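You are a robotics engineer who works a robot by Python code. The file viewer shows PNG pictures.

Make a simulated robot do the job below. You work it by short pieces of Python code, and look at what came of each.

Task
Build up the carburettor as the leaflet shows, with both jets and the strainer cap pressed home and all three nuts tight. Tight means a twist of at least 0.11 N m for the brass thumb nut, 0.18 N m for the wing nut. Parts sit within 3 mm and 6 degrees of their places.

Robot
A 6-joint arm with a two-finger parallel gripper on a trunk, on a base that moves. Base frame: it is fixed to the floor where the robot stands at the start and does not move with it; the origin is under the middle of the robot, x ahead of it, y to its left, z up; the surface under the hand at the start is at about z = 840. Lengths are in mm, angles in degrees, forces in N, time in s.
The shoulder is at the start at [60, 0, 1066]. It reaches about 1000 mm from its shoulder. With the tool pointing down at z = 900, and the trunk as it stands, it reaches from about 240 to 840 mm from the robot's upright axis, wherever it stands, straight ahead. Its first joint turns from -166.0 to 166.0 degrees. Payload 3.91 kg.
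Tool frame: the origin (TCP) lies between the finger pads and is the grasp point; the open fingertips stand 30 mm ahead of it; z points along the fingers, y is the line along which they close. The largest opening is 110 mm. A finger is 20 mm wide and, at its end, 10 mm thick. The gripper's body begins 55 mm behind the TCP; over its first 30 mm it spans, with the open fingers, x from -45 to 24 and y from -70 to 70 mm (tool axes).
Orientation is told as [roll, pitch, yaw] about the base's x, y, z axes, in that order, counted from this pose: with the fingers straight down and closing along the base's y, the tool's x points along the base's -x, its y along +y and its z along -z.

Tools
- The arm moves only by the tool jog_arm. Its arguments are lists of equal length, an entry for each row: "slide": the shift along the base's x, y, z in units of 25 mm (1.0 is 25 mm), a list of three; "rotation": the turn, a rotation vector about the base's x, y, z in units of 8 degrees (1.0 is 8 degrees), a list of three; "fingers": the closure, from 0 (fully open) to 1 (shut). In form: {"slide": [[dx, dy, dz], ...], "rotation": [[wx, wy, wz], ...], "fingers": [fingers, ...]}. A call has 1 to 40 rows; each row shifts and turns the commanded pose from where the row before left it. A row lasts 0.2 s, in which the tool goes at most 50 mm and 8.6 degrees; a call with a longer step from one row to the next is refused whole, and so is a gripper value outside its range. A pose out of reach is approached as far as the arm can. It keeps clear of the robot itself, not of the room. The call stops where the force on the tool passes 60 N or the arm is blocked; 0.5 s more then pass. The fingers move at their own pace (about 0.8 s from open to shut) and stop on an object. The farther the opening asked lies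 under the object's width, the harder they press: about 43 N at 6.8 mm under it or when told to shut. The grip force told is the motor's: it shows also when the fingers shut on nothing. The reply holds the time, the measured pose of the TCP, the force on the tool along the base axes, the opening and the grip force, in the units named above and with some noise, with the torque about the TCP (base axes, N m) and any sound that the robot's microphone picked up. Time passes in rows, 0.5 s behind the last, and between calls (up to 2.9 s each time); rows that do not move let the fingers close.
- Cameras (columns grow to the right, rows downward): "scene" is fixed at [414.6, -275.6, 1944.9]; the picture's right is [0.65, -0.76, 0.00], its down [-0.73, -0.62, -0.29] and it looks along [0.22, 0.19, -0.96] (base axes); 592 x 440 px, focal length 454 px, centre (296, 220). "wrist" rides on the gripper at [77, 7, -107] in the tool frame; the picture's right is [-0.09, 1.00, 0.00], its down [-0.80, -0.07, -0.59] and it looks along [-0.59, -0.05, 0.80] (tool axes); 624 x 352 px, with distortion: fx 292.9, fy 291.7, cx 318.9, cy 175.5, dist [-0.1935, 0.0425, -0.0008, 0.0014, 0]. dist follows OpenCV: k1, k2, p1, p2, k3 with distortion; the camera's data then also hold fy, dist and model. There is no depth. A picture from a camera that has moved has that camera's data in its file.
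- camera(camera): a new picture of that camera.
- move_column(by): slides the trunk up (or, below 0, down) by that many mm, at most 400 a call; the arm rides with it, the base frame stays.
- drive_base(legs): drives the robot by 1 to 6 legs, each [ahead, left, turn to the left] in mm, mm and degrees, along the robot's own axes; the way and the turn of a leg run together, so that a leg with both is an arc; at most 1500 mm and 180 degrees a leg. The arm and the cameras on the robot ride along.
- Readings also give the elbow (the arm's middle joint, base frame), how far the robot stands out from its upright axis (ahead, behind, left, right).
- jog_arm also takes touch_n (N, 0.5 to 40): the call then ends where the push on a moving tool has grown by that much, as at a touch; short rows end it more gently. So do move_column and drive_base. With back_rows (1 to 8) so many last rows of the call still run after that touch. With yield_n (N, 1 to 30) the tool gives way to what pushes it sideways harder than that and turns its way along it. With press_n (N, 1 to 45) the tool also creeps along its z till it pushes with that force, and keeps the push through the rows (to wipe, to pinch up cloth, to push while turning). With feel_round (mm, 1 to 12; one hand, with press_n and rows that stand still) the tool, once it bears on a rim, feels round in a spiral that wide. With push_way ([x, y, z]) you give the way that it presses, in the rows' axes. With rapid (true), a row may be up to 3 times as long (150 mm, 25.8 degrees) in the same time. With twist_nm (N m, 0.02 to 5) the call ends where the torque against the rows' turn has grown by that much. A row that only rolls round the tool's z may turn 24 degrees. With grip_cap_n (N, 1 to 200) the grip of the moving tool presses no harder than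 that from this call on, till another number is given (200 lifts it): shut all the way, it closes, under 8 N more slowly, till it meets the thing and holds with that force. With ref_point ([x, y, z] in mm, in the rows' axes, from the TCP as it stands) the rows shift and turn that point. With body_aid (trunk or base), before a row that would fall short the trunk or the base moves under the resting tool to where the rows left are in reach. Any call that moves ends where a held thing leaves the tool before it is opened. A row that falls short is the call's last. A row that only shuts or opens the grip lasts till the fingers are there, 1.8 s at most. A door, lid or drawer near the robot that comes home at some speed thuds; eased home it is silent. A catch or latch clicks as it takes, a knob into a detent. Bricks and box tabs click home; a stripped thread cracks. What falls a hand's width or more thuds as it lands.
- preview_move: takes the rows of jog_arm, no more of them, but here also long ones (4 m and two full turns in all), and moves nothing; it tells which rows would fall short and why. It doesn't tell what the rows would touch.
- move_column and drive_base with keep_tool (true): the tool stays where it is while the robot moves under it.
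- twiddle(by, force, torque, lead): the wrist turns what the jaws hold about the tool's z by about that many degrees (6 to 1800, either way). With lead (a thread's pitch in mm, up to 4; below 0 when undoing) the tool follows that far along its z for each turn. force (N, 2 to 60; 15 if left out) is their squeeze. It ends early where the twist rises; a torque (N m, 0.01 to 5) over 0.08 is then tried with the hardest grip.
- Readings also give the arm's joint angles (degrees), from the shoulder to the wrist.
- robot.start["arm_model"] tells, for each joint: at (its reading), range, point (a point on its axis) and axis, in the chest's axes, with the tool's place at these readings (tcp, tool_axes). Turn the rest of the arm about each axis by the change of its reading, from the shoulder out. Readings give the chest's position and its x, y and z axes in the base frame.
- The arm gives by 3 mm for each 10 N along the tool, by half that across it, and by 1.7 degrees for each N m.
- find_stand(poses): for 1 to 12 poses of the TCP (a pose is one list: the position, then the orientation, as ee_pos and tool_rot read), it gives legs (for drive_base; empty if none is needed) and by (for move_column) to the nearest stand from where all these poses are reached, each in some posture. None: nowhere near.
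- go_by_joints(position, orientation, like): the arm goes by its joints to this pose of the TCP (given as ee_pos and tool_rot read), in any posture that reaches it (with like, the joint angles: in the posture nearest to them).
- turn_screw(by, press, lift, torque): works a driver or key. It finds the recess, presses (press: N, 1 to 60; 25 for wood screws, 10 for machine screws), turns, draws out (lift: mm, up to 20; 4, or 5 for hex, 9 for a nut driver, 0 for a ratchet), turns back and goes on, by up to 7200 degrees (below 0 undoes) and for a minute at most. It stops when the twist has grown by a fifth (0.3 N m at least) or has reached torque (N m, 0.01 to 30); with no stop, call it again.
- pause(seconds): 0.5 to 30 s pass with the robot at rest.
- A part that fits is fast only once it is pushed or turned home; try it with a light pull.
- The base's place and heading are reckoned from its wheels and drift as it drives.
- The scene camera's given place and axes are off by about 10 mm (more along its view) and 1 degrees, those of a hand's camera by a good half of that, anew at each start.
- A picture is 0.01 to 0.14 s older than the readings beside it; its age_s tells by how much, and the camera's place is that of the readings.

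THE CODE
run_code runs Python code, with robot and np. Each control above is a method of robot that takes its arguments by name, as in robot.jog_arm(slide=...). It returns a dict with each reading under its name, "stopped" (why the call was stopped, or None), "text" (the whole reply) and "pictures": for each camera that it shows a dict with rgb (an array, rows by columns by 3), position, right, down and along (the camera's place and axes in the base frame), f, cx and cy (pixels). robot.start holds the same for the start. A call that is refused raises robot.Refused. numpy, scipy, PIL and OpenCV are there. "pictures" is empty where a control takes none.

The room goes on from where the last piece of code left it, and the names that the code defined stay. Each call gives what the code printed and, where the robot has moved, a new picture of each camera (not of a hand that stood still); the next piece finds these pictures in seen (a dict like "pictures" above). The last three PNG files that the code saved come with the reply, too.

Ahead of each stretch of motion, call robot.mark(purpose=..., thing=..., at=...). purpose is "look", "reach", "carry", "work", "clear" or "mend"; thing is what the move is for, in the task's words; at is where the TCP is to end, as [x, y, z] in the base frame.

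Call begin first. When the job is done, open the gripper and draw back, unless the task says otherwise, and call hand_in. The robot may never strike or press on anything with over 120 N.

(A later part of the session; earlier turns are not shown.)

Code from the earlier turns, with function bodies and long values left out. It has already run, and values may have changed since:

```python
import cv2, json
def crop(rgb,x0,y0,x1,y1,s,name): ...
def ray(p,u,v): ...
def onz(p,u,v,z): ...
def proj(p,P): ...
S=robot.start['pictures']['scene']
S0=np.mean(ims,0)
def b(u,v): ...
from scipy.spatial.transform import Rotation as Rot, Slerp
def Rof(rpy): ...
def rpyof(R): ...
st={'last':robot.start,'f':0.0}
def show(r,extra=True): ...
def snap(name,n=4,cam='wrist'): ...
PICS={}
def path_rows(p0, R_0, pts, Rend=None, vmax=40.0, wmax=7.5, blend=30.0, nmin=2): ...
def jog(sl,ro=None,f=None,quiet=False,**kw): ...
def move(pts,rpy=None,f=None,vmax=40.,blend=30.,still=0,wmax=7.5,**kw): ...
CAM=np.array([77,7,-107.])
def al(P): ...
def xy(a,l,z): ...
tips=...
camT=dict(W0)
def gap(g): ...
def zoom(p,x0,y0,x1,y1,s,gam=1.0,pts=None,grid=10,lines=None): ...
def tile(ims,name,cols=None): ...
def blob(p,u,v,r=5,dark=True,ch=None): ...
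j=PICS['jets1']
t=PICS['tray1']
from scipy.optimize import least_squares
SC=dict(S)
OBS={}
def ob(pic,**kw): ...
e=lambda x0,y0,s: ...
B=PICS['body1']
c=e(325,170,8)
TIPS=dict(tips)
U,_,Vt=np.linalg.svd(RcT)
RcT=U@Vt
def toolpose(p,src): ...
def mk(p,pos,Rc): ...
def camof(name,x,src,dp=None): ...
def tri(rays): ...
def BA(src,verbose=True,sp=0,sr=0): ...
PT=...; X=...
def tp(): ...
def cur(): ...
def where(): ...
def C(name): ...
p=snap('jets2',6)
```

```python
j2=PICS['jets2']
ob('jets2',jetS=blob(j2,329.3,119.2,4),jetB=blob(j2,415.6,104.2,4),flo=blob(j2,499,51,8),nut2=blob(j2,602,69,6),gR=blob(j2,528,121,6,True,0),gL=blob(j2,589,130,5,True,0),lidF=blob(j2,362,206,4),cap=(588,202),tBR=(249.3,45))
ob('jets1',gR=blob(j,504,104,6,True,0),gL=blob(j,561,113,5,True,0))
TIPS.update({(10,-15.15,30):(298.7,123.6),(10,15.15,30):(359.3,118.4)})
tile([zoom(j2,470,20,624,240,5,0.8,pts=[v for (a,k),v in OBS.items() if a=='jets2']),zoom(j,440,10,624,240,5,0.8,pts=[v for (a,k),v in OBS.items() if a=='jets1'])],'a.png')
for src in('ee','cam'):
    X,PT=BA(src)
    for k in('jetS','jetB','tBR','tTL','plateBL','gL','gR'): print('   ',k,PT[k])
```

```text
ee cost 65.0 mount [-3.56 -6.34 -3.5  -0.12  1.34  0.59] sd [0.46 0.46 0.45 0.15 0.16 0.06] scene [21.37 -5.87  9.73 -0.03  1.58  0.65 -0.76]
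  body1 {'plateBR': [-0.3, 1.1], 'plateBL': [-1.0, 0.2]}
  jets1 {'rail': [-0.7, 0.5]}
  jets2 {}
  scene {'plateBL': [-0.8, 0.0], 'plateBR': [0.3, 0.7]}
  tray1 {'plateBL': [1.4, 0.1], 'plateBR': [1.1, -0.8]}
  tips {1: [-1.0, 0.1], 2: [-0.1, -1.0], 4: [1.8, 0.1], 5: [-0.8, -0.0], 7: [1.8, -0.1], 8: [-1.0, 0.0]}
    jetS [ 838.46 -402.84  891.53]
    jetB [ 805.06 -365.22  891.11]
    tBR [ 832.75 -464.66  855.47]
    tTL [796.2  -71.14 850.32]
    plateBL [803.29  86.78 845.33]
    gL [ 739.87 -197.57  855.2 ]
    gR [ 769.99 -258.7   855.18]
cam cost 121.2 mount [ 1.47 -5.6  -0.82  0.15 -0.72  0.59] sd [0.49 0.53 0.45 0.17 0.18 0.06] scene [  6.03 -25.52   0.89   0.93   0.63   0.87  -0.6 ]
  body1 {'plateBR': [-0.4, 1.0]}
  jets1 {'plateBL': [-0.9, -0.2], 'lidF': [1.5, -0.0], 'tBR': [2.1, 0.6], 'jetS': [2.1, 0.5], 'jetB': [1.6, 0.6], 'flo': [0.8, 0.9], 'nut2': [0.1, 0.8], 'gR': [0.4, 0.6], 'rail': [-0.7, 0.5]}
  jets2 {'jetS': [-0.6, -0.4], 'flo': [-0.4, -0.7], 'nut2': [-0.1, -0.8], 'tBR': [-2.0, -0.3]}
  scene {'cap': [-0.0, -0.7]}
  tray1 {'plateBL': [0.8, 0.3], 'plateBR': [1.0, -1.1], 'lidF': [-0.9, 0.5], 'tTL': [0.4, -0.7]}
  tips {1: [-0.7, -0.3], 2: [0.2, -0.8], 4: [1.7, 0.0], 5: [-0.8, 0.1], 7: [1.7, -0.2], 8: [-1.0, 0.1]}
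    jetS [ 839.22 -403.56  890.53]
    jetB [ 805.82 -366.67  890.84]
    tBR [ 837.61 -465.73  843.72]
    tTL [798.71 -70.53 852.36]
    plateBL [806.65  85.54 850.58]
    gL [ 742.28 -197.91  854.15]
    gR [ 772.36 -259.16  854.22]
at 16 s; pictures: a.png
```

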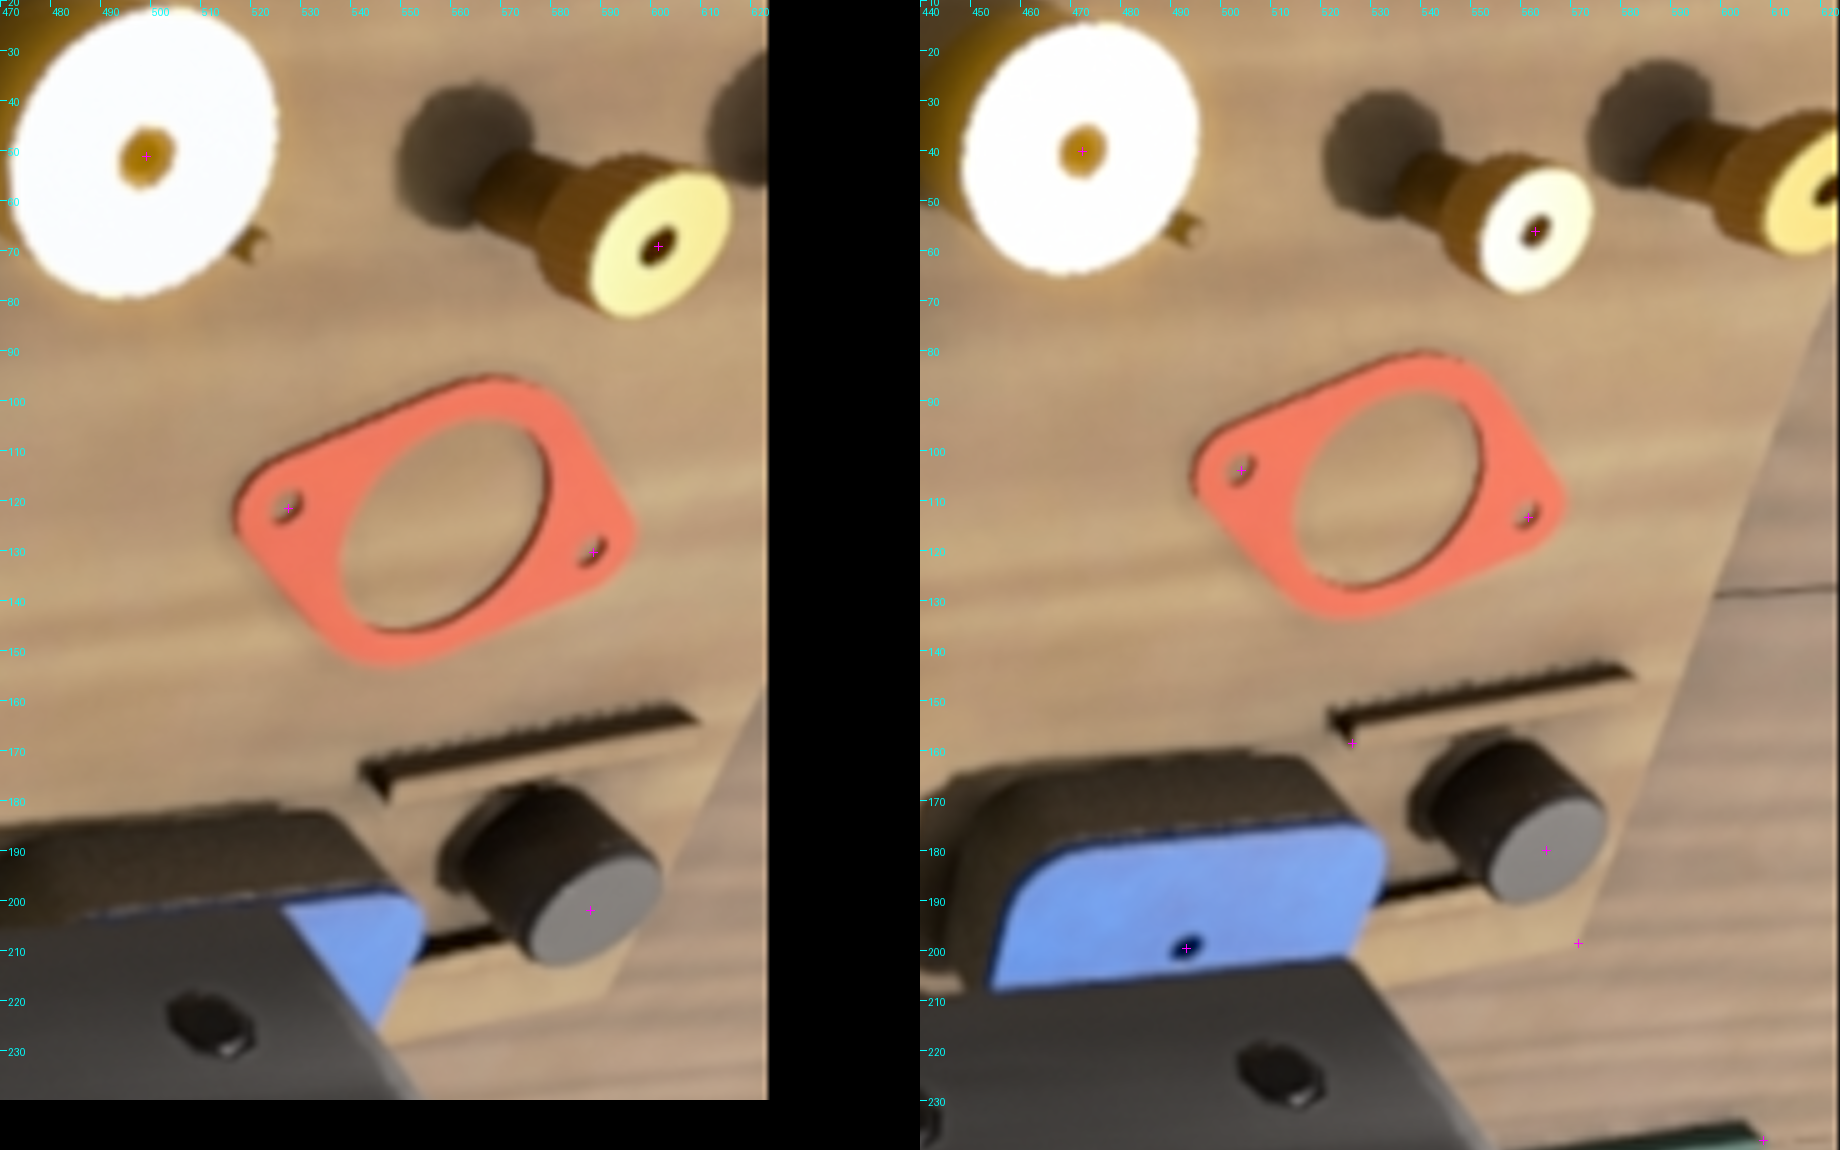

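```python
CMD={'p':np.array([-59.2,-406.7,-74.1]),'seg':0}
for nm,v in dict(body1=(0,0,0),tray1=(-37.7,-244.7,-2.7),jets1=(-59.7,-406.5,-36.2),jets2=(-59.2,-406.7,-74.1)).items():
    PICS[nm]['cmd']=np.array(v,float); PICS[nm]['seg']=0
_tp_old=toolpose
def toolpose(p,src):
    if src!='avg': return _tp_old(p,src)
    T1,R1=_tp_old(p,'ee'); T2,R2=_tp_old(p,'cam')
    return (T1+T2)/2,Rot.from_matrix(np.array([R1,R2])).mean().as_matrix()
_snap=snap
def snap(name,n=6,cam='wrist'):
    p=_snap(name,n,cam); p['cmd']=CMD['p'].copy(); p['seg']=CMD['seg']; return p
_jog=jog
def jog(sl,ro=None,f=None,quiet=False,**kw):
    r=_jog(sl,ro,f,quiet,**kw)
    CMD['p']=CMD['p']+np.atleast_2d(np.array(sl,float)).sum(0)
    if r['stopped'] or any(k in kw for k in('press_n','yield_n','ref_point','twist_nm')): CMD['seg']+=1
    return r
DP={}; SAMEZ=[]; SIG={}
from scipy.sparse import lil_matrix
def BA(verbose=True,sp=0.8,sr=0.06,sc=0.3):
    global X,PT,DP,SD
    src='avg'
    names=sorted({k for _,k in OBS if sum(1 for _,kk in OBS if kk==k)>1})
    pics=[a for a in PICS if any(aa==a for aa,_ in OBS)]
    x0=X.copy(); cams={a:camof(a,x0,src,DP.get(a)) for a in pics}
    P0=[tri([ray(cams[a],*v) for (a,kk),v in OBS.items() if kk==k]) for k in names]
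    nP=3*len(names); wp=[a for a in pics if a!='scene']
    TP0={a:toolpose(PICS[a],src) for a in wp}
    KS={a:[k for (aa,k) in OBS if aa==a and k in names] for a in pics}
    OB={a:np.array([OBS[(a,k)] for k in KS[a]]) for a in pics}
    SG={a:np.array([SIG.get((a,k),SIG.get(k,0.3 if a!='scene' else 0.4)) for k in KS[a]])[:,None] for a in pics}
    def res(x,det=False):
        P=dict(zip(names,x[13:13+nP].reshape(-1,3))); D=dict(zip(wp,x[13+nP:].reshape(-1,6))); out=[]; dd={}
        Rm=Rot.from_rotvec(x[3:6],degrees=True).as_matrix()@RcT
        for a in pics:
            if not KS[a]: continue
            if a=='scene': cm=camof(a,x,src)
            else:
                Rt=Rot.from_rotvec(D[a][3:],degrees=True).as_matrix()@TP0[a][1]
                cm=mk(camT,TP0[a][0]+D[a][:3]+Rt@(CAM+x[:3]),Rt@Rm)
            E=proj(cm,[P[k] for k in KS[a]])-OB[a]
            out.append((E/SG[a]).ravel()); dd[a]=dict(zip(KS[a],E))
        ct=mk(camT,CAM+x[:3],Rm)
        TP=np.array(list(TIPS),float); TP[:,0]*=(1+x[12]/10); TP[:,1]+=np.sign(TP[:,1])*0.5
        E=proj(ct,TP)-np.array(list(TIPS.values())); out.append(E.ravel()/0.7); dd['tips']=dict(enumerate(E))
        out+=[x[:3]/4,x[3:6]/0.5,x[6:9]/15,x[9:12]/1.2,x[12:13]/0.5]
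        for a in wp: out+=[D[a][:3]/sp,D[a][3:]/sr]
        for a,b_ in zip(wp,wp[1:]):
            if PICS[a]['seg']==PICS[b_]['seg']:
                dc=PICS[b_]['cmd']-PICS[a]['cmd']
                out.append((TP0[b_][0]+D[b_][:3]-TP0[a][0]-D[a][:3]-dc)/(sc+0.003*np.linalg.norm(dc)))
        for grp,s_ in SAMEZ:
            g=[P[k][2] for k in grp if k in P]
            if len(g)>1: out.append((np.array(g)-np.mean(g))/s_)
        return dd if det else np.concatenate(out)
    s=least_squares(res,np.r_[x0,np.ravel(P0),np.ravel([DP.get(a,np.zeros(6)) for a in wp])],loss='soft_l1',f_scale=2,max_nfev=30)
    x=s.x; PT=dict(zip(names,x[13:13+nP].reshape(-1,3))); X=x[:13]; DP=dict(zip(wp,x[13+nP:].reshape(-1,6)))
    sd=np.sqrt(np.diag(np.linalg.inv(s.jac.T@s.jac))); SD=dict(zip(names,sd[13:13+nP].reshape(-1,3)))
    print('cost',round(s.cost,1),'mount',x[:6],'sd',sd[:6],'scene',x[6:13])
    if verbose:
        for a,d in res(x,True).items():
            o={k:np.round(v,1).tolist() for k,v in d.items() if np.abs(v).max()>0.8}
            if o: print(' ',a,o)
        for a in wp[-6:]: print('  ',a,'dp',DP[a],'pose-cmd',TP0[a][0]+DP[a][:3]-PICS[a]['cmd'],PICS[a]['seg'])
def C(name): return camof(name,X,'avg',DP.get(name))
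def pose(name):
    T,Rt=toolpose(PICS[name],'avg'); d=DP.get(name,np.zeros(6))
    return T+d[:3],Rot.from_rotvec(d[3:],degrees=True).as_matrix()@Rt
SAMEZ=[(('tBR','tTL'),0.5),(('gL','gR'),0.3),(('plateBL','plateBR','plateTR'),0.5),(('holeS','holeB','bore'),0.2),(('boltL','boltR'),0.2),(('studN','studF'),0.2)]
SIG.update(plateBL=0.7,plateBR=0.7,plateTR=0.7,tBR=0.6,tTL=0.6,rail=0.7,cap=0.5,boltR=0.5,boltL=0.5)
BA()
for k in PT: print(k,PT[k],SD[k])
```

```text
cost 28.9 mount [-0.07 -4.28 -3.38  0.59  0.21  0.65] sd [0.79 0.74 0.64 0.24 0.3  0.14] scene [ 0.13 -0.76  3.69 -0.24  0.46  0.45 -0.58]
  tray1 {'plateBR': [1.4, 0.0]}
  scene {'plateBL': [-0.9, 0.1]}
  tips {1: [-0.9, -0.5], 4: [0.8, -0.0]}
   body1 dp [ 0.19  0.04  0.4  -0.01  0.   -0.  ] pose-cmd [ 901.01    4.14 1008.45] 0
   tray1 dp [-0.46  0.34 -0.12  0.01 -0.02  0.03] pose-cmd [ 901.74    4.2  1010.25] 0
   jets1 dp [ 0.06  0.36 -0.03 -0.04  0.01 -0.02] pose-cmd [ 900.51    4.64 1009.29] 0
   jets2 dp [ 0.19 -0.81 -0.26  0.02  0.   -0.  ] pose-cmd [ 901.02    4.65 1009.77] 0
boltL [887.34  12.14 858.82] [1.12 0.97 1.76]
boltR [919.11 -31.68 858.82] [1.15 0.93 1.74]
bore [942.82  -7.24 898.22] [3.04 1.22 6.12]
cap [ 785.22 -139.37  870.01] [0.86 1.1  1.43]
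cover [ 846.29 -201.94  875.11] [0.76 0.8  1.23]
flo [ 751.16 -333.96  871.4 ] [0.7  1.03 1.77]
gL [ 741.   -197.5   852.63] [0.87 1.23 1.42]
gR [ 771.16 -258.47  852.67] [0.77 1.   1.42]
holeB [928.26  38.5  898.22] [2.68 2.28 6.12]
holeS [902.76  19.7  898.23] [2.03 1.81 6.12]
jetB [ 805.58 -365.7   889.21] [0.67 1.   2.06]
jetS [ 839.62 -403.46  889.27] [1.15 0.85 2.83]
lidF [ 908.98 -327.25  857.49] [0.86 0.7  1.15]
nut2 [ 714.52 -266.61  877.78] [0.8  1.19 1.54]
pin [886.98  78.7  887.33] [1.4  2.3  4.33]
plateBL [805.23  87.34 844.03] [1.32 1.39 1.88]
plateBR [917.76 -68.6  843.64] [1.32 1.01 1.86]
plateTR [1015.12    1.56  843.84] [2.05 1.18 1.93]
rail [ 796.65 -190.35  855.16] [0.94 1.35 2.07]
strainer [ 921.54 -246.19  882.04] [4.36 1.38 8.44]
studF [912.56  94.87 918.87] [1.71 2.62 3.87]
tBR [ 835.43 -466.52  849.31] [0.98 0.82 2.08]
tTL [797.63 -70.47 849.33] [1.1  1.64 1.97]
wing [ 973.55 -326.1   857.91] [4.62 1.28 7.13]
at 16 s; pictures: none, as the robot has not moved
```

```python
OFF={'p':np.array([901.0,4.6,1009.7])}
CMD['R']=Rof([0.1,0,35.96])
_jog2=jog
def jog(sl,ro=None,f=None,quiet=False,**kw):
    r=_jog2(sl,ro,f,quiet,**kw)
    if ro is not None:
        for w in np.atleast_2d(np.array(ro,float)): CMD['R']=Rot.from_rotvec(w,degrees=True).as_matrix()@CMD['R']
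    if r['stopped'] or any(k in kw for k in('press_n','yield_n','ref_point','twist_nm')): resync()
    return r
def meas():
    T,Rt=tp(); L=st['last']
    return (T+np.array(L['ee_pos']))/2,Rot.from_matrix(np.array([Rt,Rof(L['tool_rot'])])).mean().as_matrix()
def resync():
    T,Rt=meas(); OFF['p']=T-CMD['p']; CMD['R']=Rt
def cur(): return CMD['p']+OFF['p'],CMD['R']
def where():
    T,Rt=meas(); print('meas',T,rpyof(Rt),'cmd',cur()[0],rpyof(cur()[1]))
def circ(c,r,n=40):
    t_=np.linspace(0,2*np.pi,n,endpoint=False); return np.array(c,float)+np.stack([r*np.cos(t_),r*np.sin(t_),0*t_],1)
def cyl(cam,c,specs,n=40): return [proj(cam,circ(np.array(c,float)+[0,0,dz],r,n)) for r,dz in specs]
cj=C('jets2')
L_=cyl(cj,PT['jetB'],[(5,0),(5.5,-14)])+cyl(cj,PT['jetS'],[(5,0),(5.5,-14)])
L2=cyl(cj,PT['flo'],[(20,0),(20,-22)],80)+cyl(cj,PT['nut2'],[(11,0),(11,-12),(6.5,-28)])
tile([zoom(j2,310,75,435,135,10,0.7,lines=L_),zoom(j2,440,0,624,100,6.8,0.7,lines=L2)],'a.png',1)
```

```text
at 16 s; pictures: a.png
```

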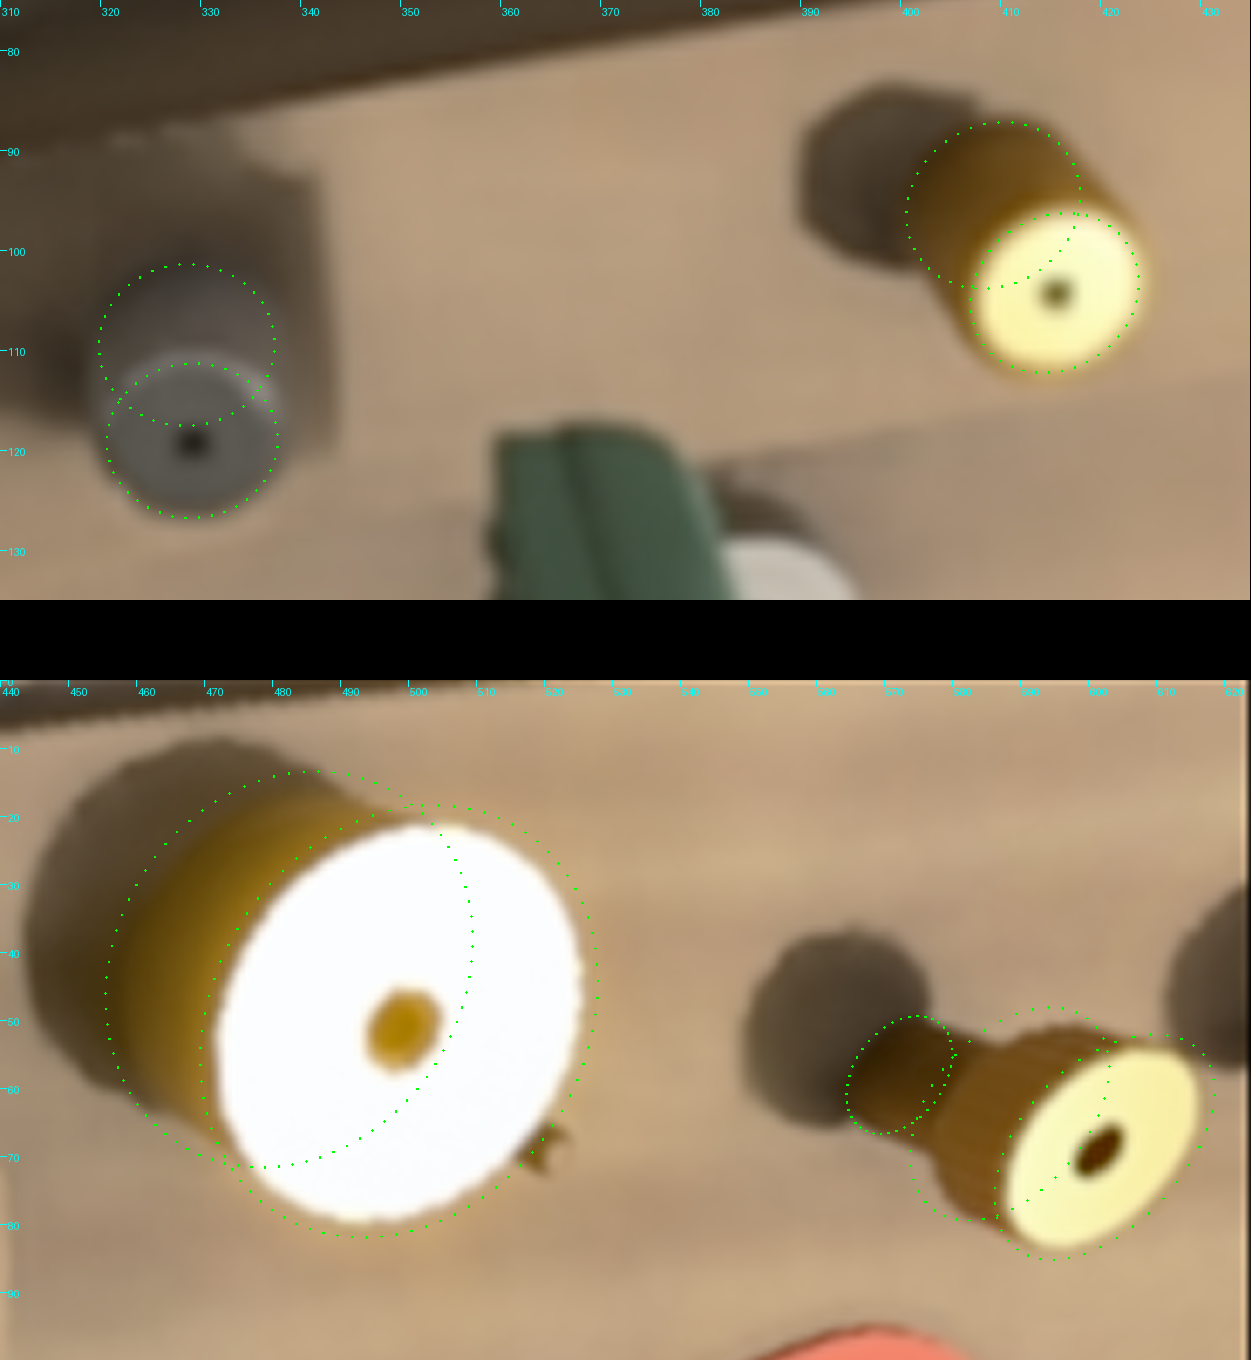

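```python
tgt=np.array([839.6,-403.5,908.5])
robot.mark(purpose='reach',thing='steel jet',at=tgt.tolist())
r=move([tgt],[0,0,36],f=gap(24),touch_n=4)
where()
p=snap('jets3')
zoom(p,270,60,480,200,6,0.7).save('a.png')
```

```text
{'clock': 17.2, 'ee_pos': [841.1, -403.7, 910.1], 'tool_rot': [-0.2, 0.2, 36.1], 'contact_force': [-0.1, -0.2, 0.3], 'torque': [0.0, 0.02, 0.0], 'finger_gap': 24.3, 'finger_force': 0.1} stopped: None
   | joints allow a turn about the tool's z of: [200.0, -140.0]
meas [ 841.29 -403.45  909.5 ] [-0.22  0.19 36.07] cmd [ 839.6 -403.5  908.5] [ 0.  0. 36.]
at 17 s; pictures: scene, wrist, a.png
```

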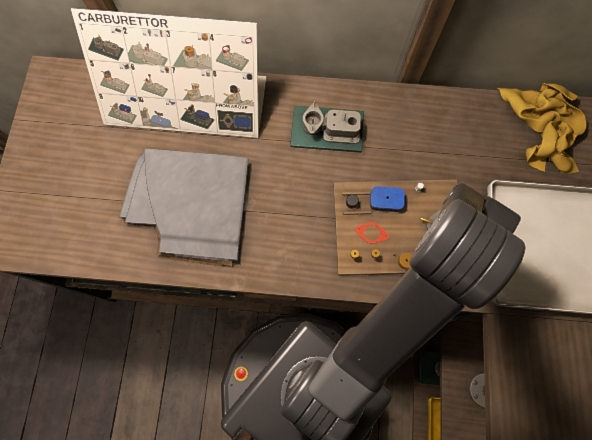

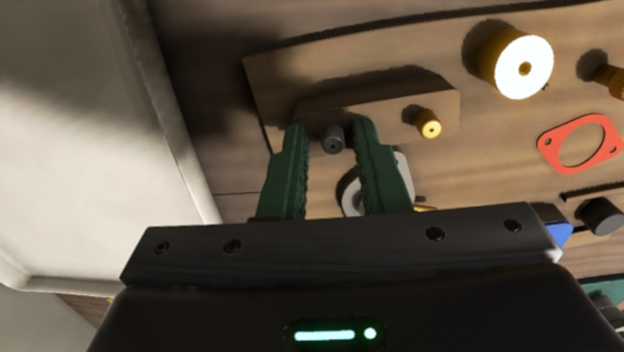

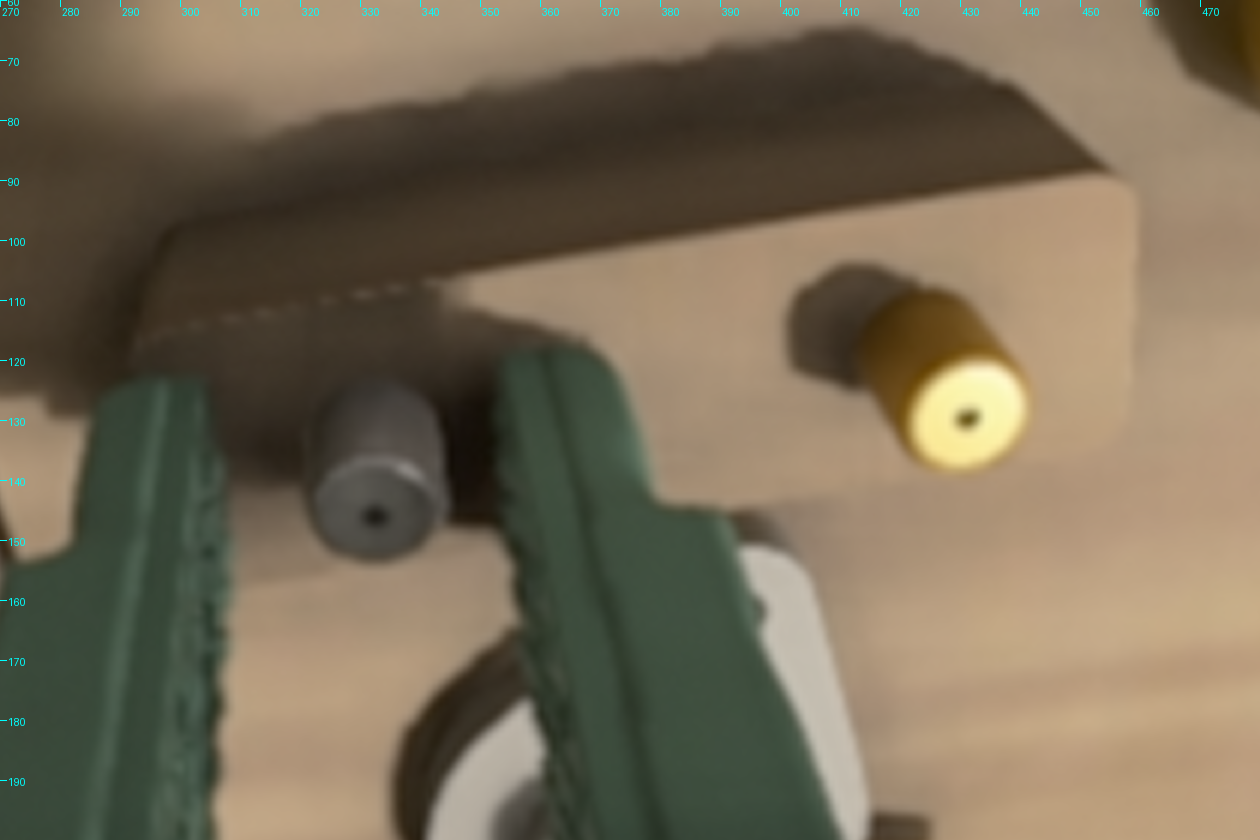

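```python
j3=PICS['jets3']
ob('jets3',jetS=blob(j3,332.6,145.8,4),jetB=blob(j3,431.2,129.5,4),flo=blob(j3,524,68,9),gR=blob(j3,548,141,6,True,0),gL=blob(j3,612,150,5,True,0),tBR=(242.3,58.3))
TIPS.update({(10,-12.15,30):(304.4,122.8),(10,12.15,30):(353.2,118.9)})
SAMEZ.append((('jetS','jetB'),0.3))
BA()
def intool(name,P): T,Rt=pose(name); return Rt.T@(np.array(P)-T)
for k in ('jetS','jetB','gL','gR','flo','nut2','tBR'): print(k,PT[k],SD[k])
print(pose('jets3')[0],intool('jets3',PT['jetS']))
tile([zoom(j3,230,40,270,80,8,0.7,pts=[OBS[('jets3','tBR')]]),zoom(j3,530,110,624,180,8,0.7,pts=[OBS[('jets3','gL')],OBS[('jets3','gR')]])],'a.png')
```

```text
cost 37.6 mount [-0.26 -4.44 -3.36  0.53  0.27  0.62] sd [0.75 0.69 0.62 0.22 0.28 0.13] scene [ 3.41 -1.21  6.2  -0.24  0.65  0.5  -0.58]
  tray1 {'plateBR': [1.4, 0.0]}
  jets1 {'tBR': [0.9, -0.0]}
  scene {'plateBL': [-0.9, 0.1]}
  tips {1: [-1.0, -0.5]}
   body1 dp [ 0.23  0.15  0.47 -0.    0.   -0.  ] pose-cmd [ 901.05    4.24 1008.51] 0
   tray1 dp [-0.32  0.33 -0.06  0.01 -0.02  0.03] pose-cmd [ 901.88    4.18 1010.3 ] 0
   jets1 dp [ 0.29  0.47 -0.03 -0.05  0.01 -0.  ] pose-cmd [ 900.74    4.75 1009.28] 0
   jets2 dp [ 0.45 -0.66 -0.1  -0.02  0.    0.03] pose-cmd [ 901.28    4.79 1009.93] 0
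   jets3 dp [-0.7  -0.31 -0.27  0.06  0.01 -0.05] pose-cmd [ 901.99    4.34 1010.43] 0
jetS [ 839.11 -403.75  891.45] [0.76 0.59 1.52]
jetB [ 805.45 -366.51  891.4 ] [0.57 0.81 1.5 ]
gL [ 740.91 -197.06  852.24] [0.8  1.21 1.32]
gR [ 771.15 -258.14  852.25] [0.69 0.98 1.33]
flo [ 751.34 -334.    871.65] [0.61 0.92 1.49]
nut2 [ 714.69 -266.73  878.06] [0.73 1.15 1.45]
tBR [ 835.64 -466.22  849.17] [0.9  0.68 1.98]
[ 840.59 -403.76  909.23] [ 1.14  0.92 17.79]
at 17 s; pictures: a.png
```

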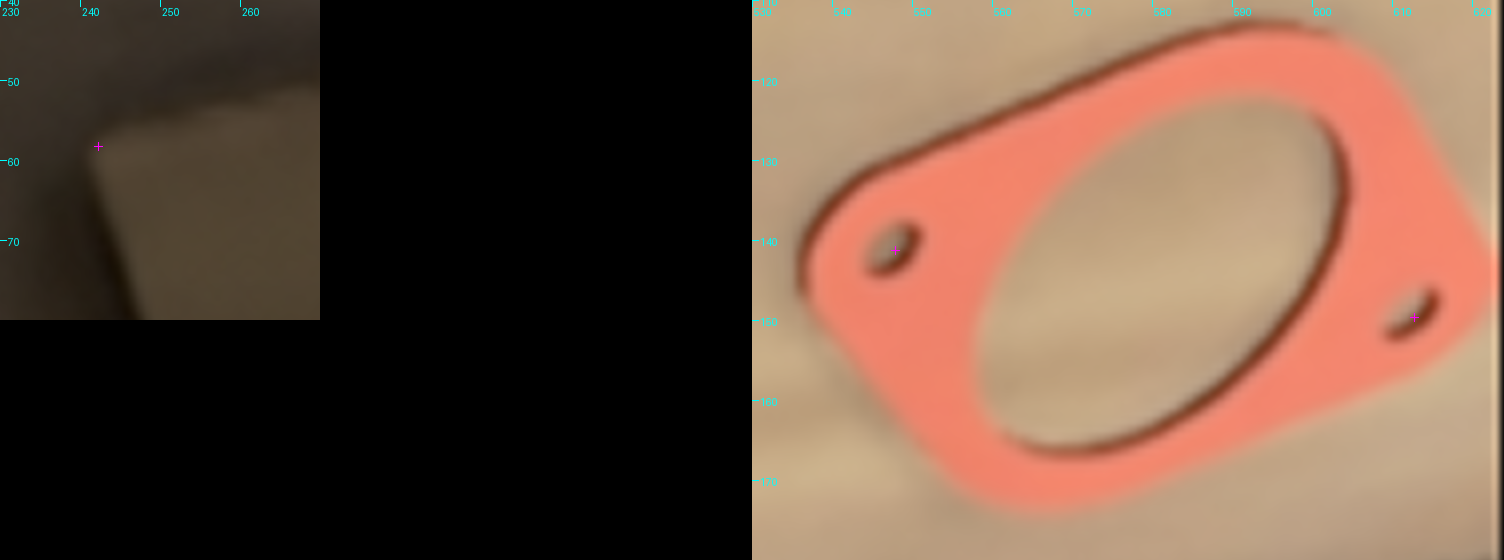

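```python
OFF['p']=np.array([901.5,4.5,1010.1])
r=jog([[-1.2,0,0],[0,0,0],[0,0,0],[0,0,0]],f=[gap(24),1,1,1])
p=snap('jets4')
robot.mark(purpose='carry',thing='steel jet',at=[903,20,930])
r=move([cur()[0]+[0,0,32]],vmax=8)
p=snap('jets5')
tile([zoom(PICS[n],290,80,380,180,8,0.6) for n in('jets4','jets5')],'a.png')
```

```text
{'clock': 18.5, 'ee_pos': [838.8, -402.7, 909.9], 'tool_rot': [-0.1, 0.1, 36.1], 'contact_force': [-0.9, 1.1, 1.4], 'torque': [0.04, 0.05, 0.02], 'finger_gap': 10.6, 'finger_force': 43.2} stopped: None
   | mean force: [-1.07, 0.71, 1.91]
   | joints allow a turn about the tool's z of: [200.0, -140.0]
{'clock': 20.3, 'ee_pos': [837.1, -404.0, 941.0], 'tool_rot': [-0.2, 0.1, 36.1], 'contact_force': [-0.2, -0.7, -0.3], 'torque': [0.0, -0.01, -0.04], 'finger_gap': 10.6, 'finger_force': 43.2} stopped: None
   | joints allow a turn about the tool's z of: [200.0, -140.0]
at 20 s; pictures: scene, wrist, a.png
```

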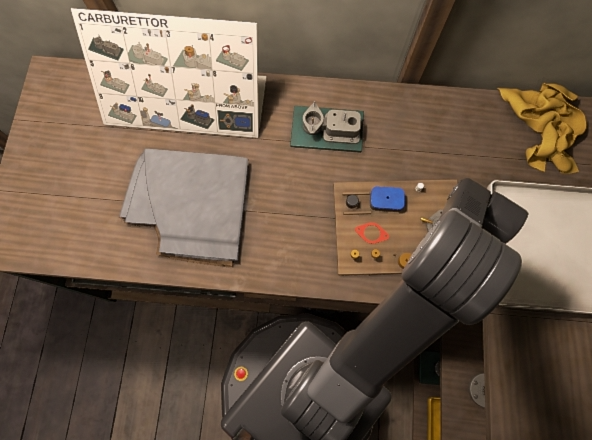

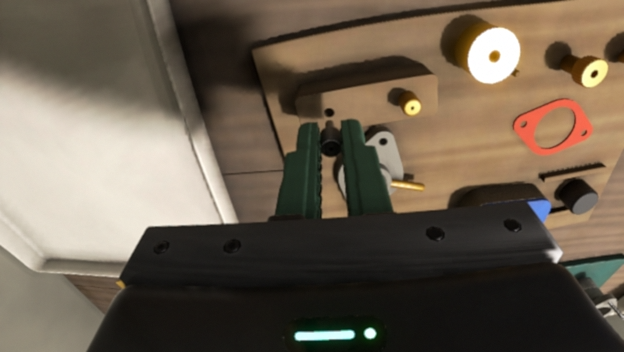

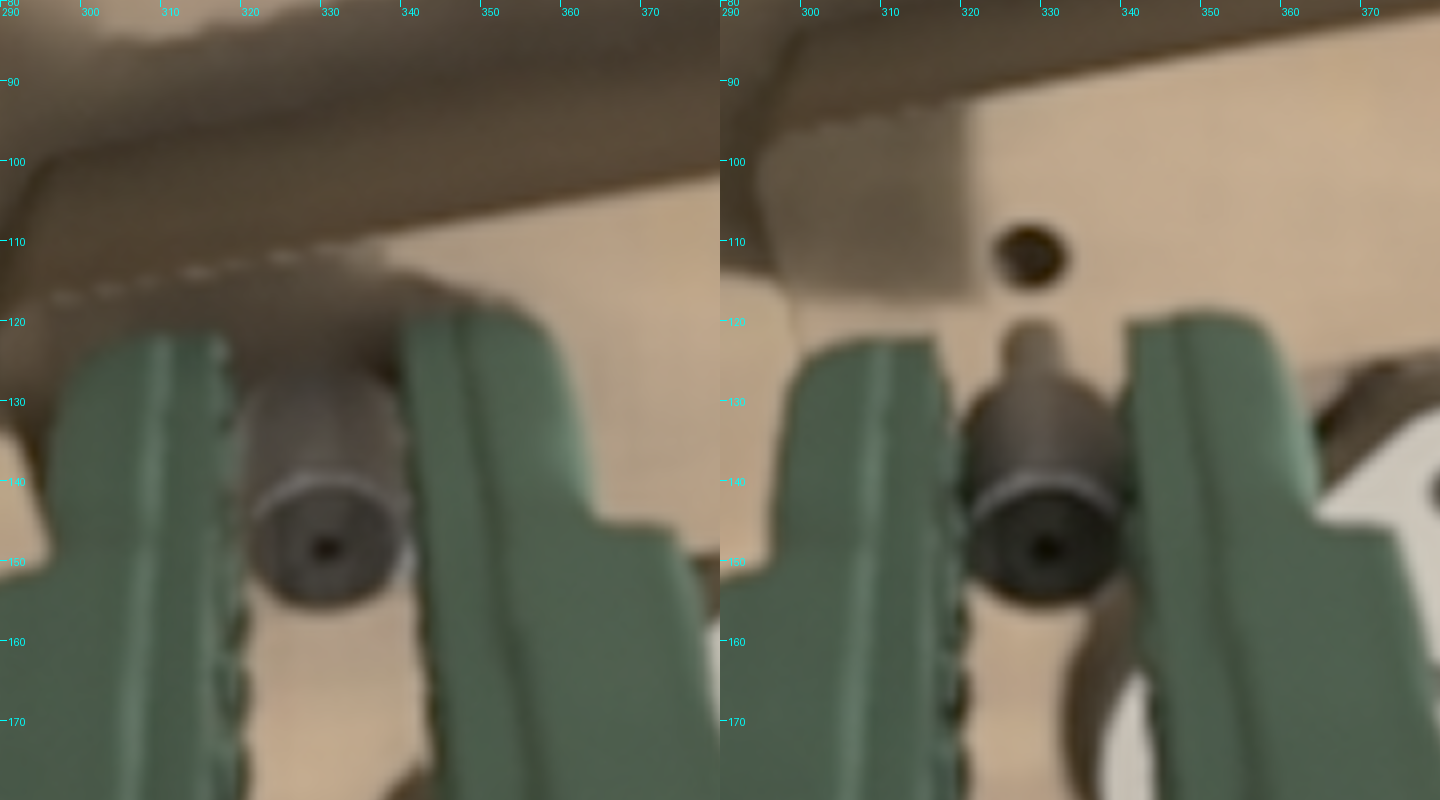

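```python
j5=PICS['jets5']
ob('jets5',jetB=blob(j5,412,106,4),flo=blob(j5,494.5,56,8),nut2=blob(j5,594,73.5,6),gR=blob(j5,524,124,6,True,0),gL=blob(j5,583.5,133,5,True,0),lidF=blob(j5,362,206,4) if False else (np.nan,np.nan),lidN=blob(j5,383,141,6),blockS=blob(j5,329,112,8))
del OBS[('jets5','lidF')]
TIPS.update({(10,-5.3,30):(316.9,122.0),(10,5.3,30):(340.6,120.0)})
robot.mark(purpose='carry',thing='steel jet',at=[903,20,930])
p0=cur()[0]
r=move([p0+[5,40,35],[897,10,985]],[0,0,36],blend=60)
where()
p=snap('b2')
zoom(p,220,40,500,220,5,0.8).save('a.png')
```

```text
{'clock': 24.1, 'ee_pos': [896.4, 11.5, 986.3], 'tool_rot': [-0.2, 0.2, 36.1], 'contact_force': [-0.1, -0.1, 0.3], 'torque': [0.0, 0.01, -0.01], 'finger_gap': 10.6, 'finger_force': 43.0} stopped: None
   | joints allow a turn about the tool's z of: [160.0, -170.0]
meas [896.91  11.49 985.21] [-0.23  0.18 36.07] cmd [897.  10. 985.] [ 0.  0. 36.]
at 24 s; pictures: scene, wrist, a.png
```

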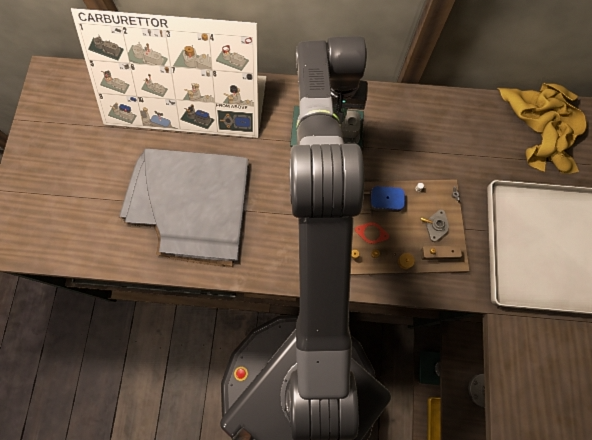

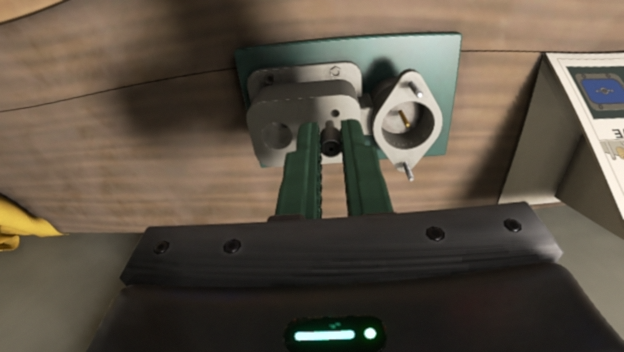

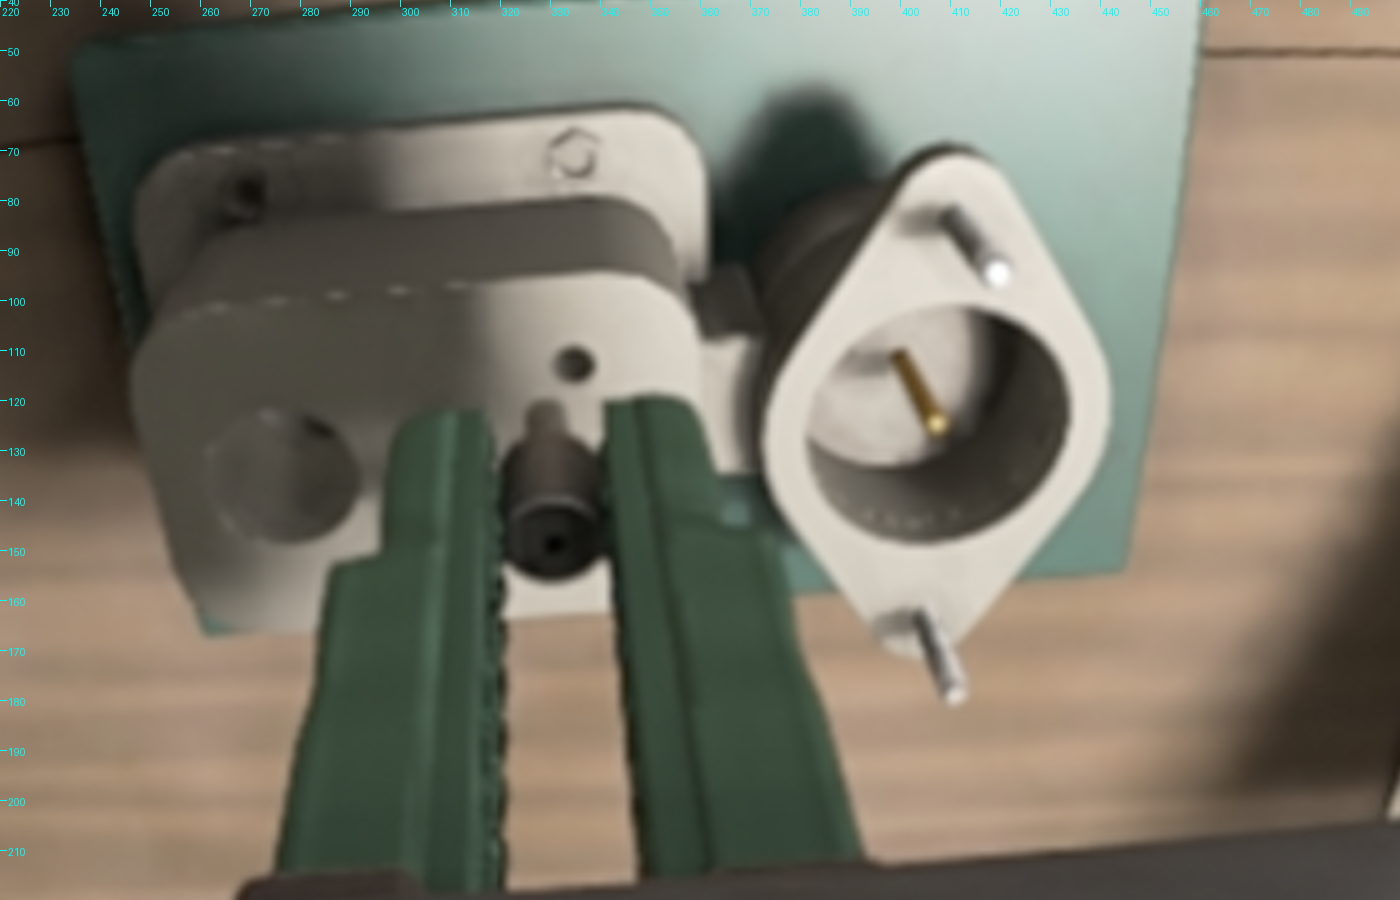

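```python
from scipy.ndimage import map_coordinates, gaussian_filter
def rays(cam,uv):
    K=np.array([[cam['f'],0,cam['cx']],[0,cam['fy'],cam['cy']],[0,0,1]])
    q=cv2.undistortPointsIter(np.array(uv,float).reshape(-1,1,2),K,np.array(cam['dist'],float),None,None,(3,100,1e-10))[:,0]
    return np.array(cam['along'])+q[:,:1]*np.array(cam['right'])+q[:,1:]*np.array(cam['down'])
def onzs(cam,uv,z):
    d=rays(cam,uv); o=np.array(cam['position']); return o+d*((z-o[2])/d[:,2])[:,None]
def fitcirc(cam,uv,z,r,sign=0,ang=None,win=2.5,fixr=False,n=72,rgb=None):
    # horizontal circle at height z near pixel uv; sign +1: brighter outside
    img=(cam['rgb'] if rgb is None else rgb); img=img if img.ndim==3 else img[...,None]
    c=onzs(cam,[uv],z)[0]
    for it in range(3):
        P=circ(c,r,n); e0=proj(cam,P); e1=proj(cam,circ(c,r+.1,n)); cc=proj(cam,c)[0]
        tg=np.roll(e0,-1,0)-np.roll(e0,1,0); nr=np.stack([tg[:,1],-tg[:,0]],1); nr/=np.linalg.norm(nr,axis=1)[:,None]
        nr*=np.sign(((e1-e0)*nr).sum(1))[:,None]
        th=np.degrees(np.arctan2(-(e0-cc)[:,1],(e0-cc)[:,0]))%360
        keep=np.ones(n,bool) if ang is None else np.any([((th-a0)%360)<=((a1-a0)%360) for a0,a1 in ang],0)
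        s=np.arange(-win,win+.01,.1); pts=[];w=[]
        for i in np.where(keep)[0]:
            def prof(o): 
                q=e0[i]+np.outer(s+o,nr[i]); return np.stack([map_coordinates(img[...,k],[q[:,1],q[:,0]],order=3,mode='nearest',prefilter=False) for k in range(img.shape[2])],1)
            g=prof(.5)-prof(-.5); g=np.linalg.norm(g,axis=1) if sign==0 else sign*g.mean(1)
            k=np.argmax(g)
            if 0<k<len(s)-1: pts.append(e0[i]+s[k]*nr[i]); w.append(g[k])
        w=np.array(w); w=np.clip(w/np.median(w),0,1); Q=onzs(cam,pts,z)
        f=lambda x:w*(np.hypot(Q[:,0]-x[0],Q[:,1]-x[1])-(r if fixr else x[2]))
        s_=least_squares(f,[c[0],c[1],r],loss='cauchy',f_scale=0.15); c=np.array([s_.x[0],s_.x[1],z]); r=r if fixr else s_.x[2]
        win=max(1.5,win*.7)
    return proj(cam,c)[0],r,c,np.array(pts)
def oc(pic,key,uv,z,r,sign=0,ang=None,sig=0.15,**kw):
    u,rr,c,pts=fitcirc(C(pic),uv,z,r,sign,ang,**kw); OBS[(pic,key)]=u; SIG[(pic,key)]=sig; EDG.setdefault(pic,[]).append(pts)
    print(pic,key,u,'r',round(rr,2),c); return c
EDG={}
b2=PICS['b2']
oc('b2','holeS',(334.7,112.6),898,3,1); oc('body1','holeS',OBS[('body1','holeS')],898,3,1); oc('body1','holeB',OBS[('body1','holeB')],898,4,1)
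oc('body1','bore',OBS[('body1','bore')],898,11.5,0,ang=[(150,60)],sig=.3); oc('b2','bore',(276.7,135),898,11.5,0,ang=[(200,90)],sig=.3)
oc('body1','bowl',(410,112),905,20,1); oc('b2','bowl',(407.7,124.5),905,20,1)
ob('b2',studN=blob(b2,419.6,94.3,5,False),studF=(410.8,178.3),pin=(407.3,124.6),boltL=(334.5,71.2),plateTL=(445.2,154),plateTR=(261,167),plateBR=(234.5,50))
SIG.update(plateTL=0.7,pin=0.4,studF=0.4,studN=0.3); SAMEZ[2]=(('plateBL','plateBR','plateTR','plateTL'),0.5)
BA()
for k in ('holeS','holeB','bore','bowl','pin','studN','studF','plateTL','jetB','blockS'): 
    if k in PT: print(k,PT[k],SD[k],al(PT[k]))
tile([zoom(PICS[n],250,60,450,190,6,0.8,lines=EDG[n]) for n in('body1','b2')],'a.png',1)
```

```text
b2 holeS [334.82 112.94] r 2.9 [904.37  21.17 898.  ]
body1 holeS [343.59 100.81] r 2.92 [904.29  21.3  898.  ]
body1 holeB [345.26 133.55] r 4.21 [928.48  38.67 898.  ]
body1 bore [289.58 122.33] r 11.77 [943.1   -6.99 898.  ]
b2 bore [276.8  135.68] r 11.7 [943.07  -6.99 898.  ]
body1 bowl [409.94 112.98] r 19.52 [882.94  70.41 905.  ]
b2 bowl [407.77 125.96] r 19.53 [882.62  70.2  905.  ]
cost 47.3 mount [-0.57 -4.87 -3.44  0.37  0.38  0.6 ] sd [0.73 0.62 0.62 0.21 0.27 0.11] scene [ 5.3  -1.51  7.37 -0.21  0.77  0.5  -0.59]
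  tray1 {'plateBR': [1.8, -0.1]}
  jets1 {'tBR': [0.9, -0.1]}
  b2 {'plateBR': [0.0, 0.8]}
  tips {1: [-1.1, -0.4], 11: [1.0, -0.2]}
   tray1 dp [-0.37  0.34 -0.05  0.01 -0.02  0.03] pose-cmd [ 901.83    4.2  1010.31] 0
   jets1 dp [ 0.19  0.5  -0.11 -0.05  0.    0.  ] pose-cmd [ 900.64    4.79 1009.21] 0
   jets2 dp [ 0.25 -0.58 -0.21 -0.02  0.    0.04] pose-cmd [ 901.08    4.87 1009.82] 0
   jets3 dp [-1.01 -0.17 -0.4   0.06  0.01 -0.05] pose-cmd [ 901.68    4.48 1010.3 ] 0
   jets5 dp [ 0.79 -0.05  0.43 -0.01  0.01 -0.02] pose-cmd [ 900.88    4.71 1010.12] 0
   b2 dp [-0.15 -0.04 -0.09  0.01 -0.01  0.01] pose-cmd [ 901.26    5.95 1010.22] 0
holeS [904.22  21.38 897.29] [1.41 1.2  3.89] [ 745.83 -511.63  897.29]
holeB [928.39  38.79 897.28] [1.8  1.5  3.89] [ 775.62 -511.65  897.28]
bore [943.    -6.93 897.29] [2.07 0.82 3.89] [ 760.72 -557.27  897.29]
bowl [884.23  74.21 897.47] [1.46 2.93 5.52] [ 760.52 -457.09  897.47]
pin [886.77  79.66 885.36] [1.28 2.25 4.23] [ 765.78 -454.16  885.36]
studN [857.55  56.6  915.86] [0.77 1.73 3.42] [ 728.58 -455.76  915.86]
studF [913.23  96.47 915.85] [1.55 2.35 3.41] [ 797.06 -456.01  915.85]
plateTL [901.23 157.22 844.6 ] [1.33 1.49 1.75] [ 822.87 -399.71  844.6 ]
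jetB [ 805.25 -366.37  891.29] [0.53 0.76 1.44] [ 438.74 -768.19  891.29]
at 24 s; pictures: a.png
```

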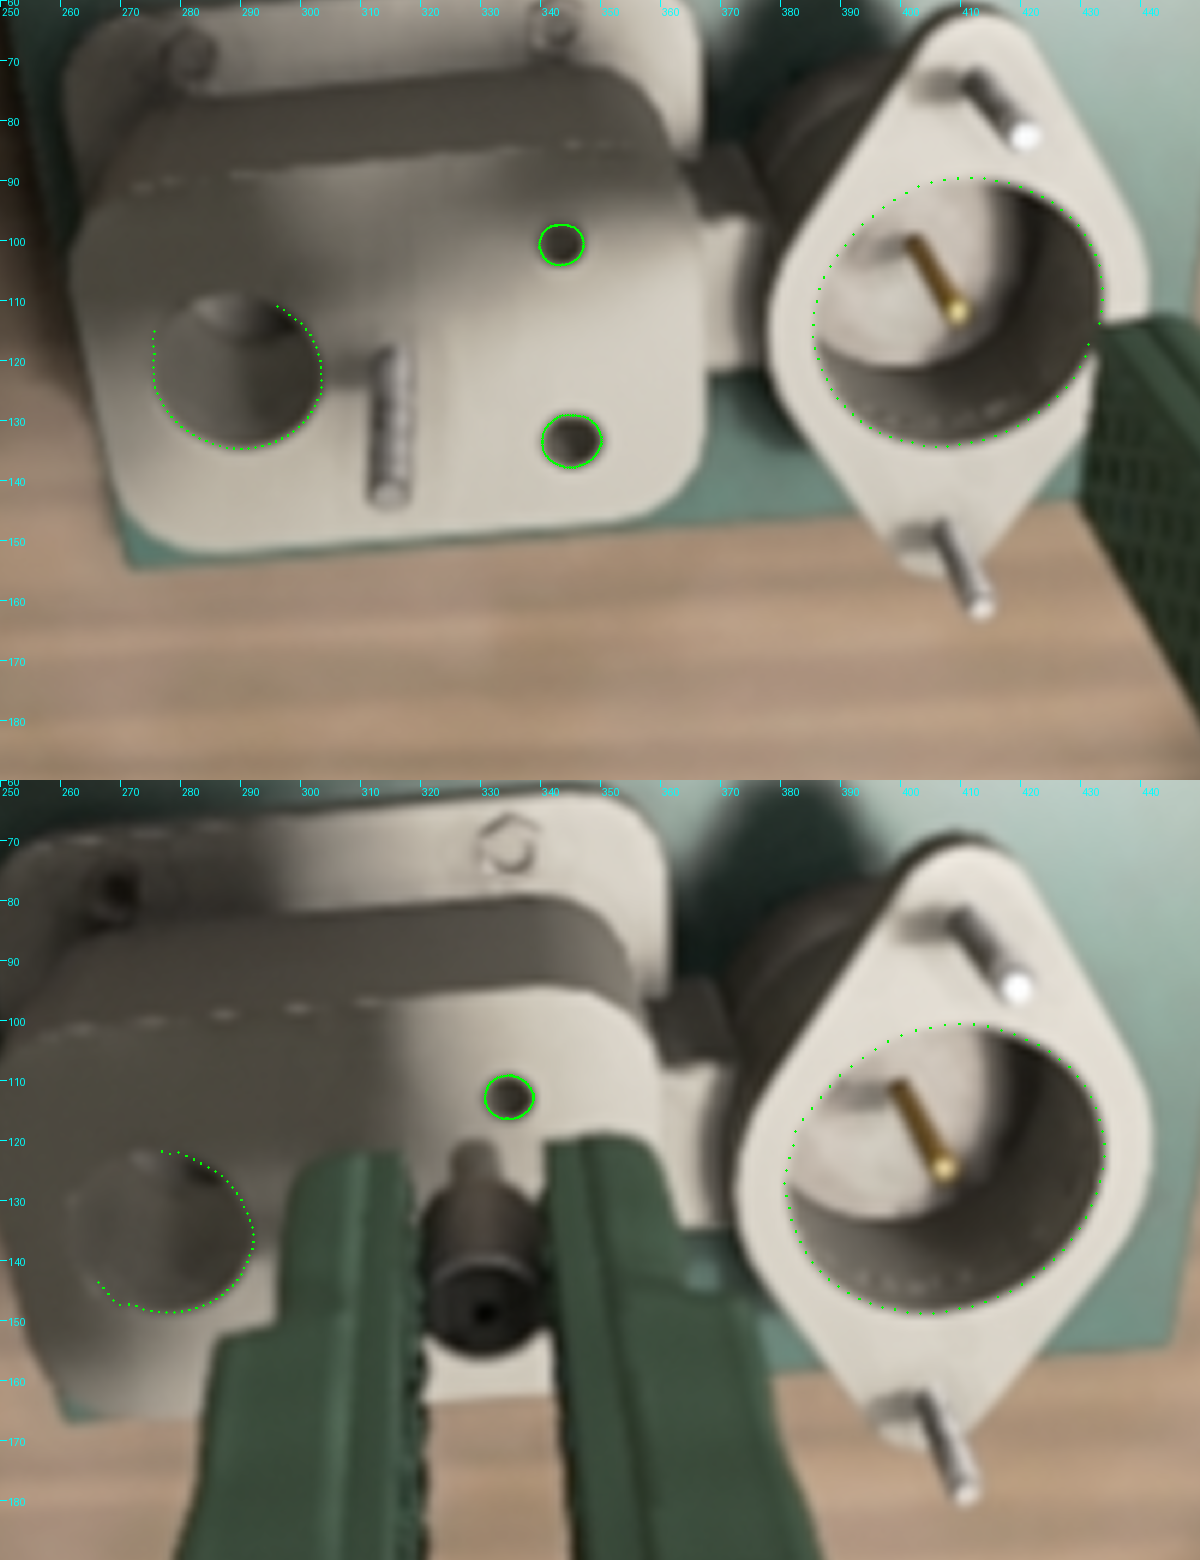

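```python
def camtool(): return mk(camT,CAM+X[:3],Rot.from_rotvec(X[3:6],degrees=True).as_matrix()@RcT)
def tool_at(uv,axis,val):
    o,d=ray(camtool(),*uv); return o+d*(val-o[axis])/d[axis]
top=tool_at(blob(b2,330.7,148.4,4),2,17.8); print('top',top,'tip',tool_at((328.9,123.3),0,top[0]))
r=move([[904.3,20.5,955]],[0,0,36],vmax=15)
where()
p=snap('b3')
zoom(p,220,40,500,220,5,0.8).save('a.png')
```

```text
top [-0.53  0.41 17.8 ] tip [-0.53 -0.38 47.49]
{'clock': 25.3, 'ee_pos': [904.1, 21.9, 955.2], 'tool_rot': [-0.2, 0.2, 36.1], 'contact_force': [-0.1, -0.8, 0.6], 'torque': [-0.01, 0.02, -0.01], 'finger_gap': 10.6, 'finger_force': 43.0} stopped: None
   | joints allow a turn about the tool's z of: [160.0, -170.0]
meas [904.21  22.26 954.63] [-0.22  0.2  36.09] cmd [904.3  20.5 955. ] [ 0.  0. 36.]
at 25 s; pictures: scene, wrist, a.png
```

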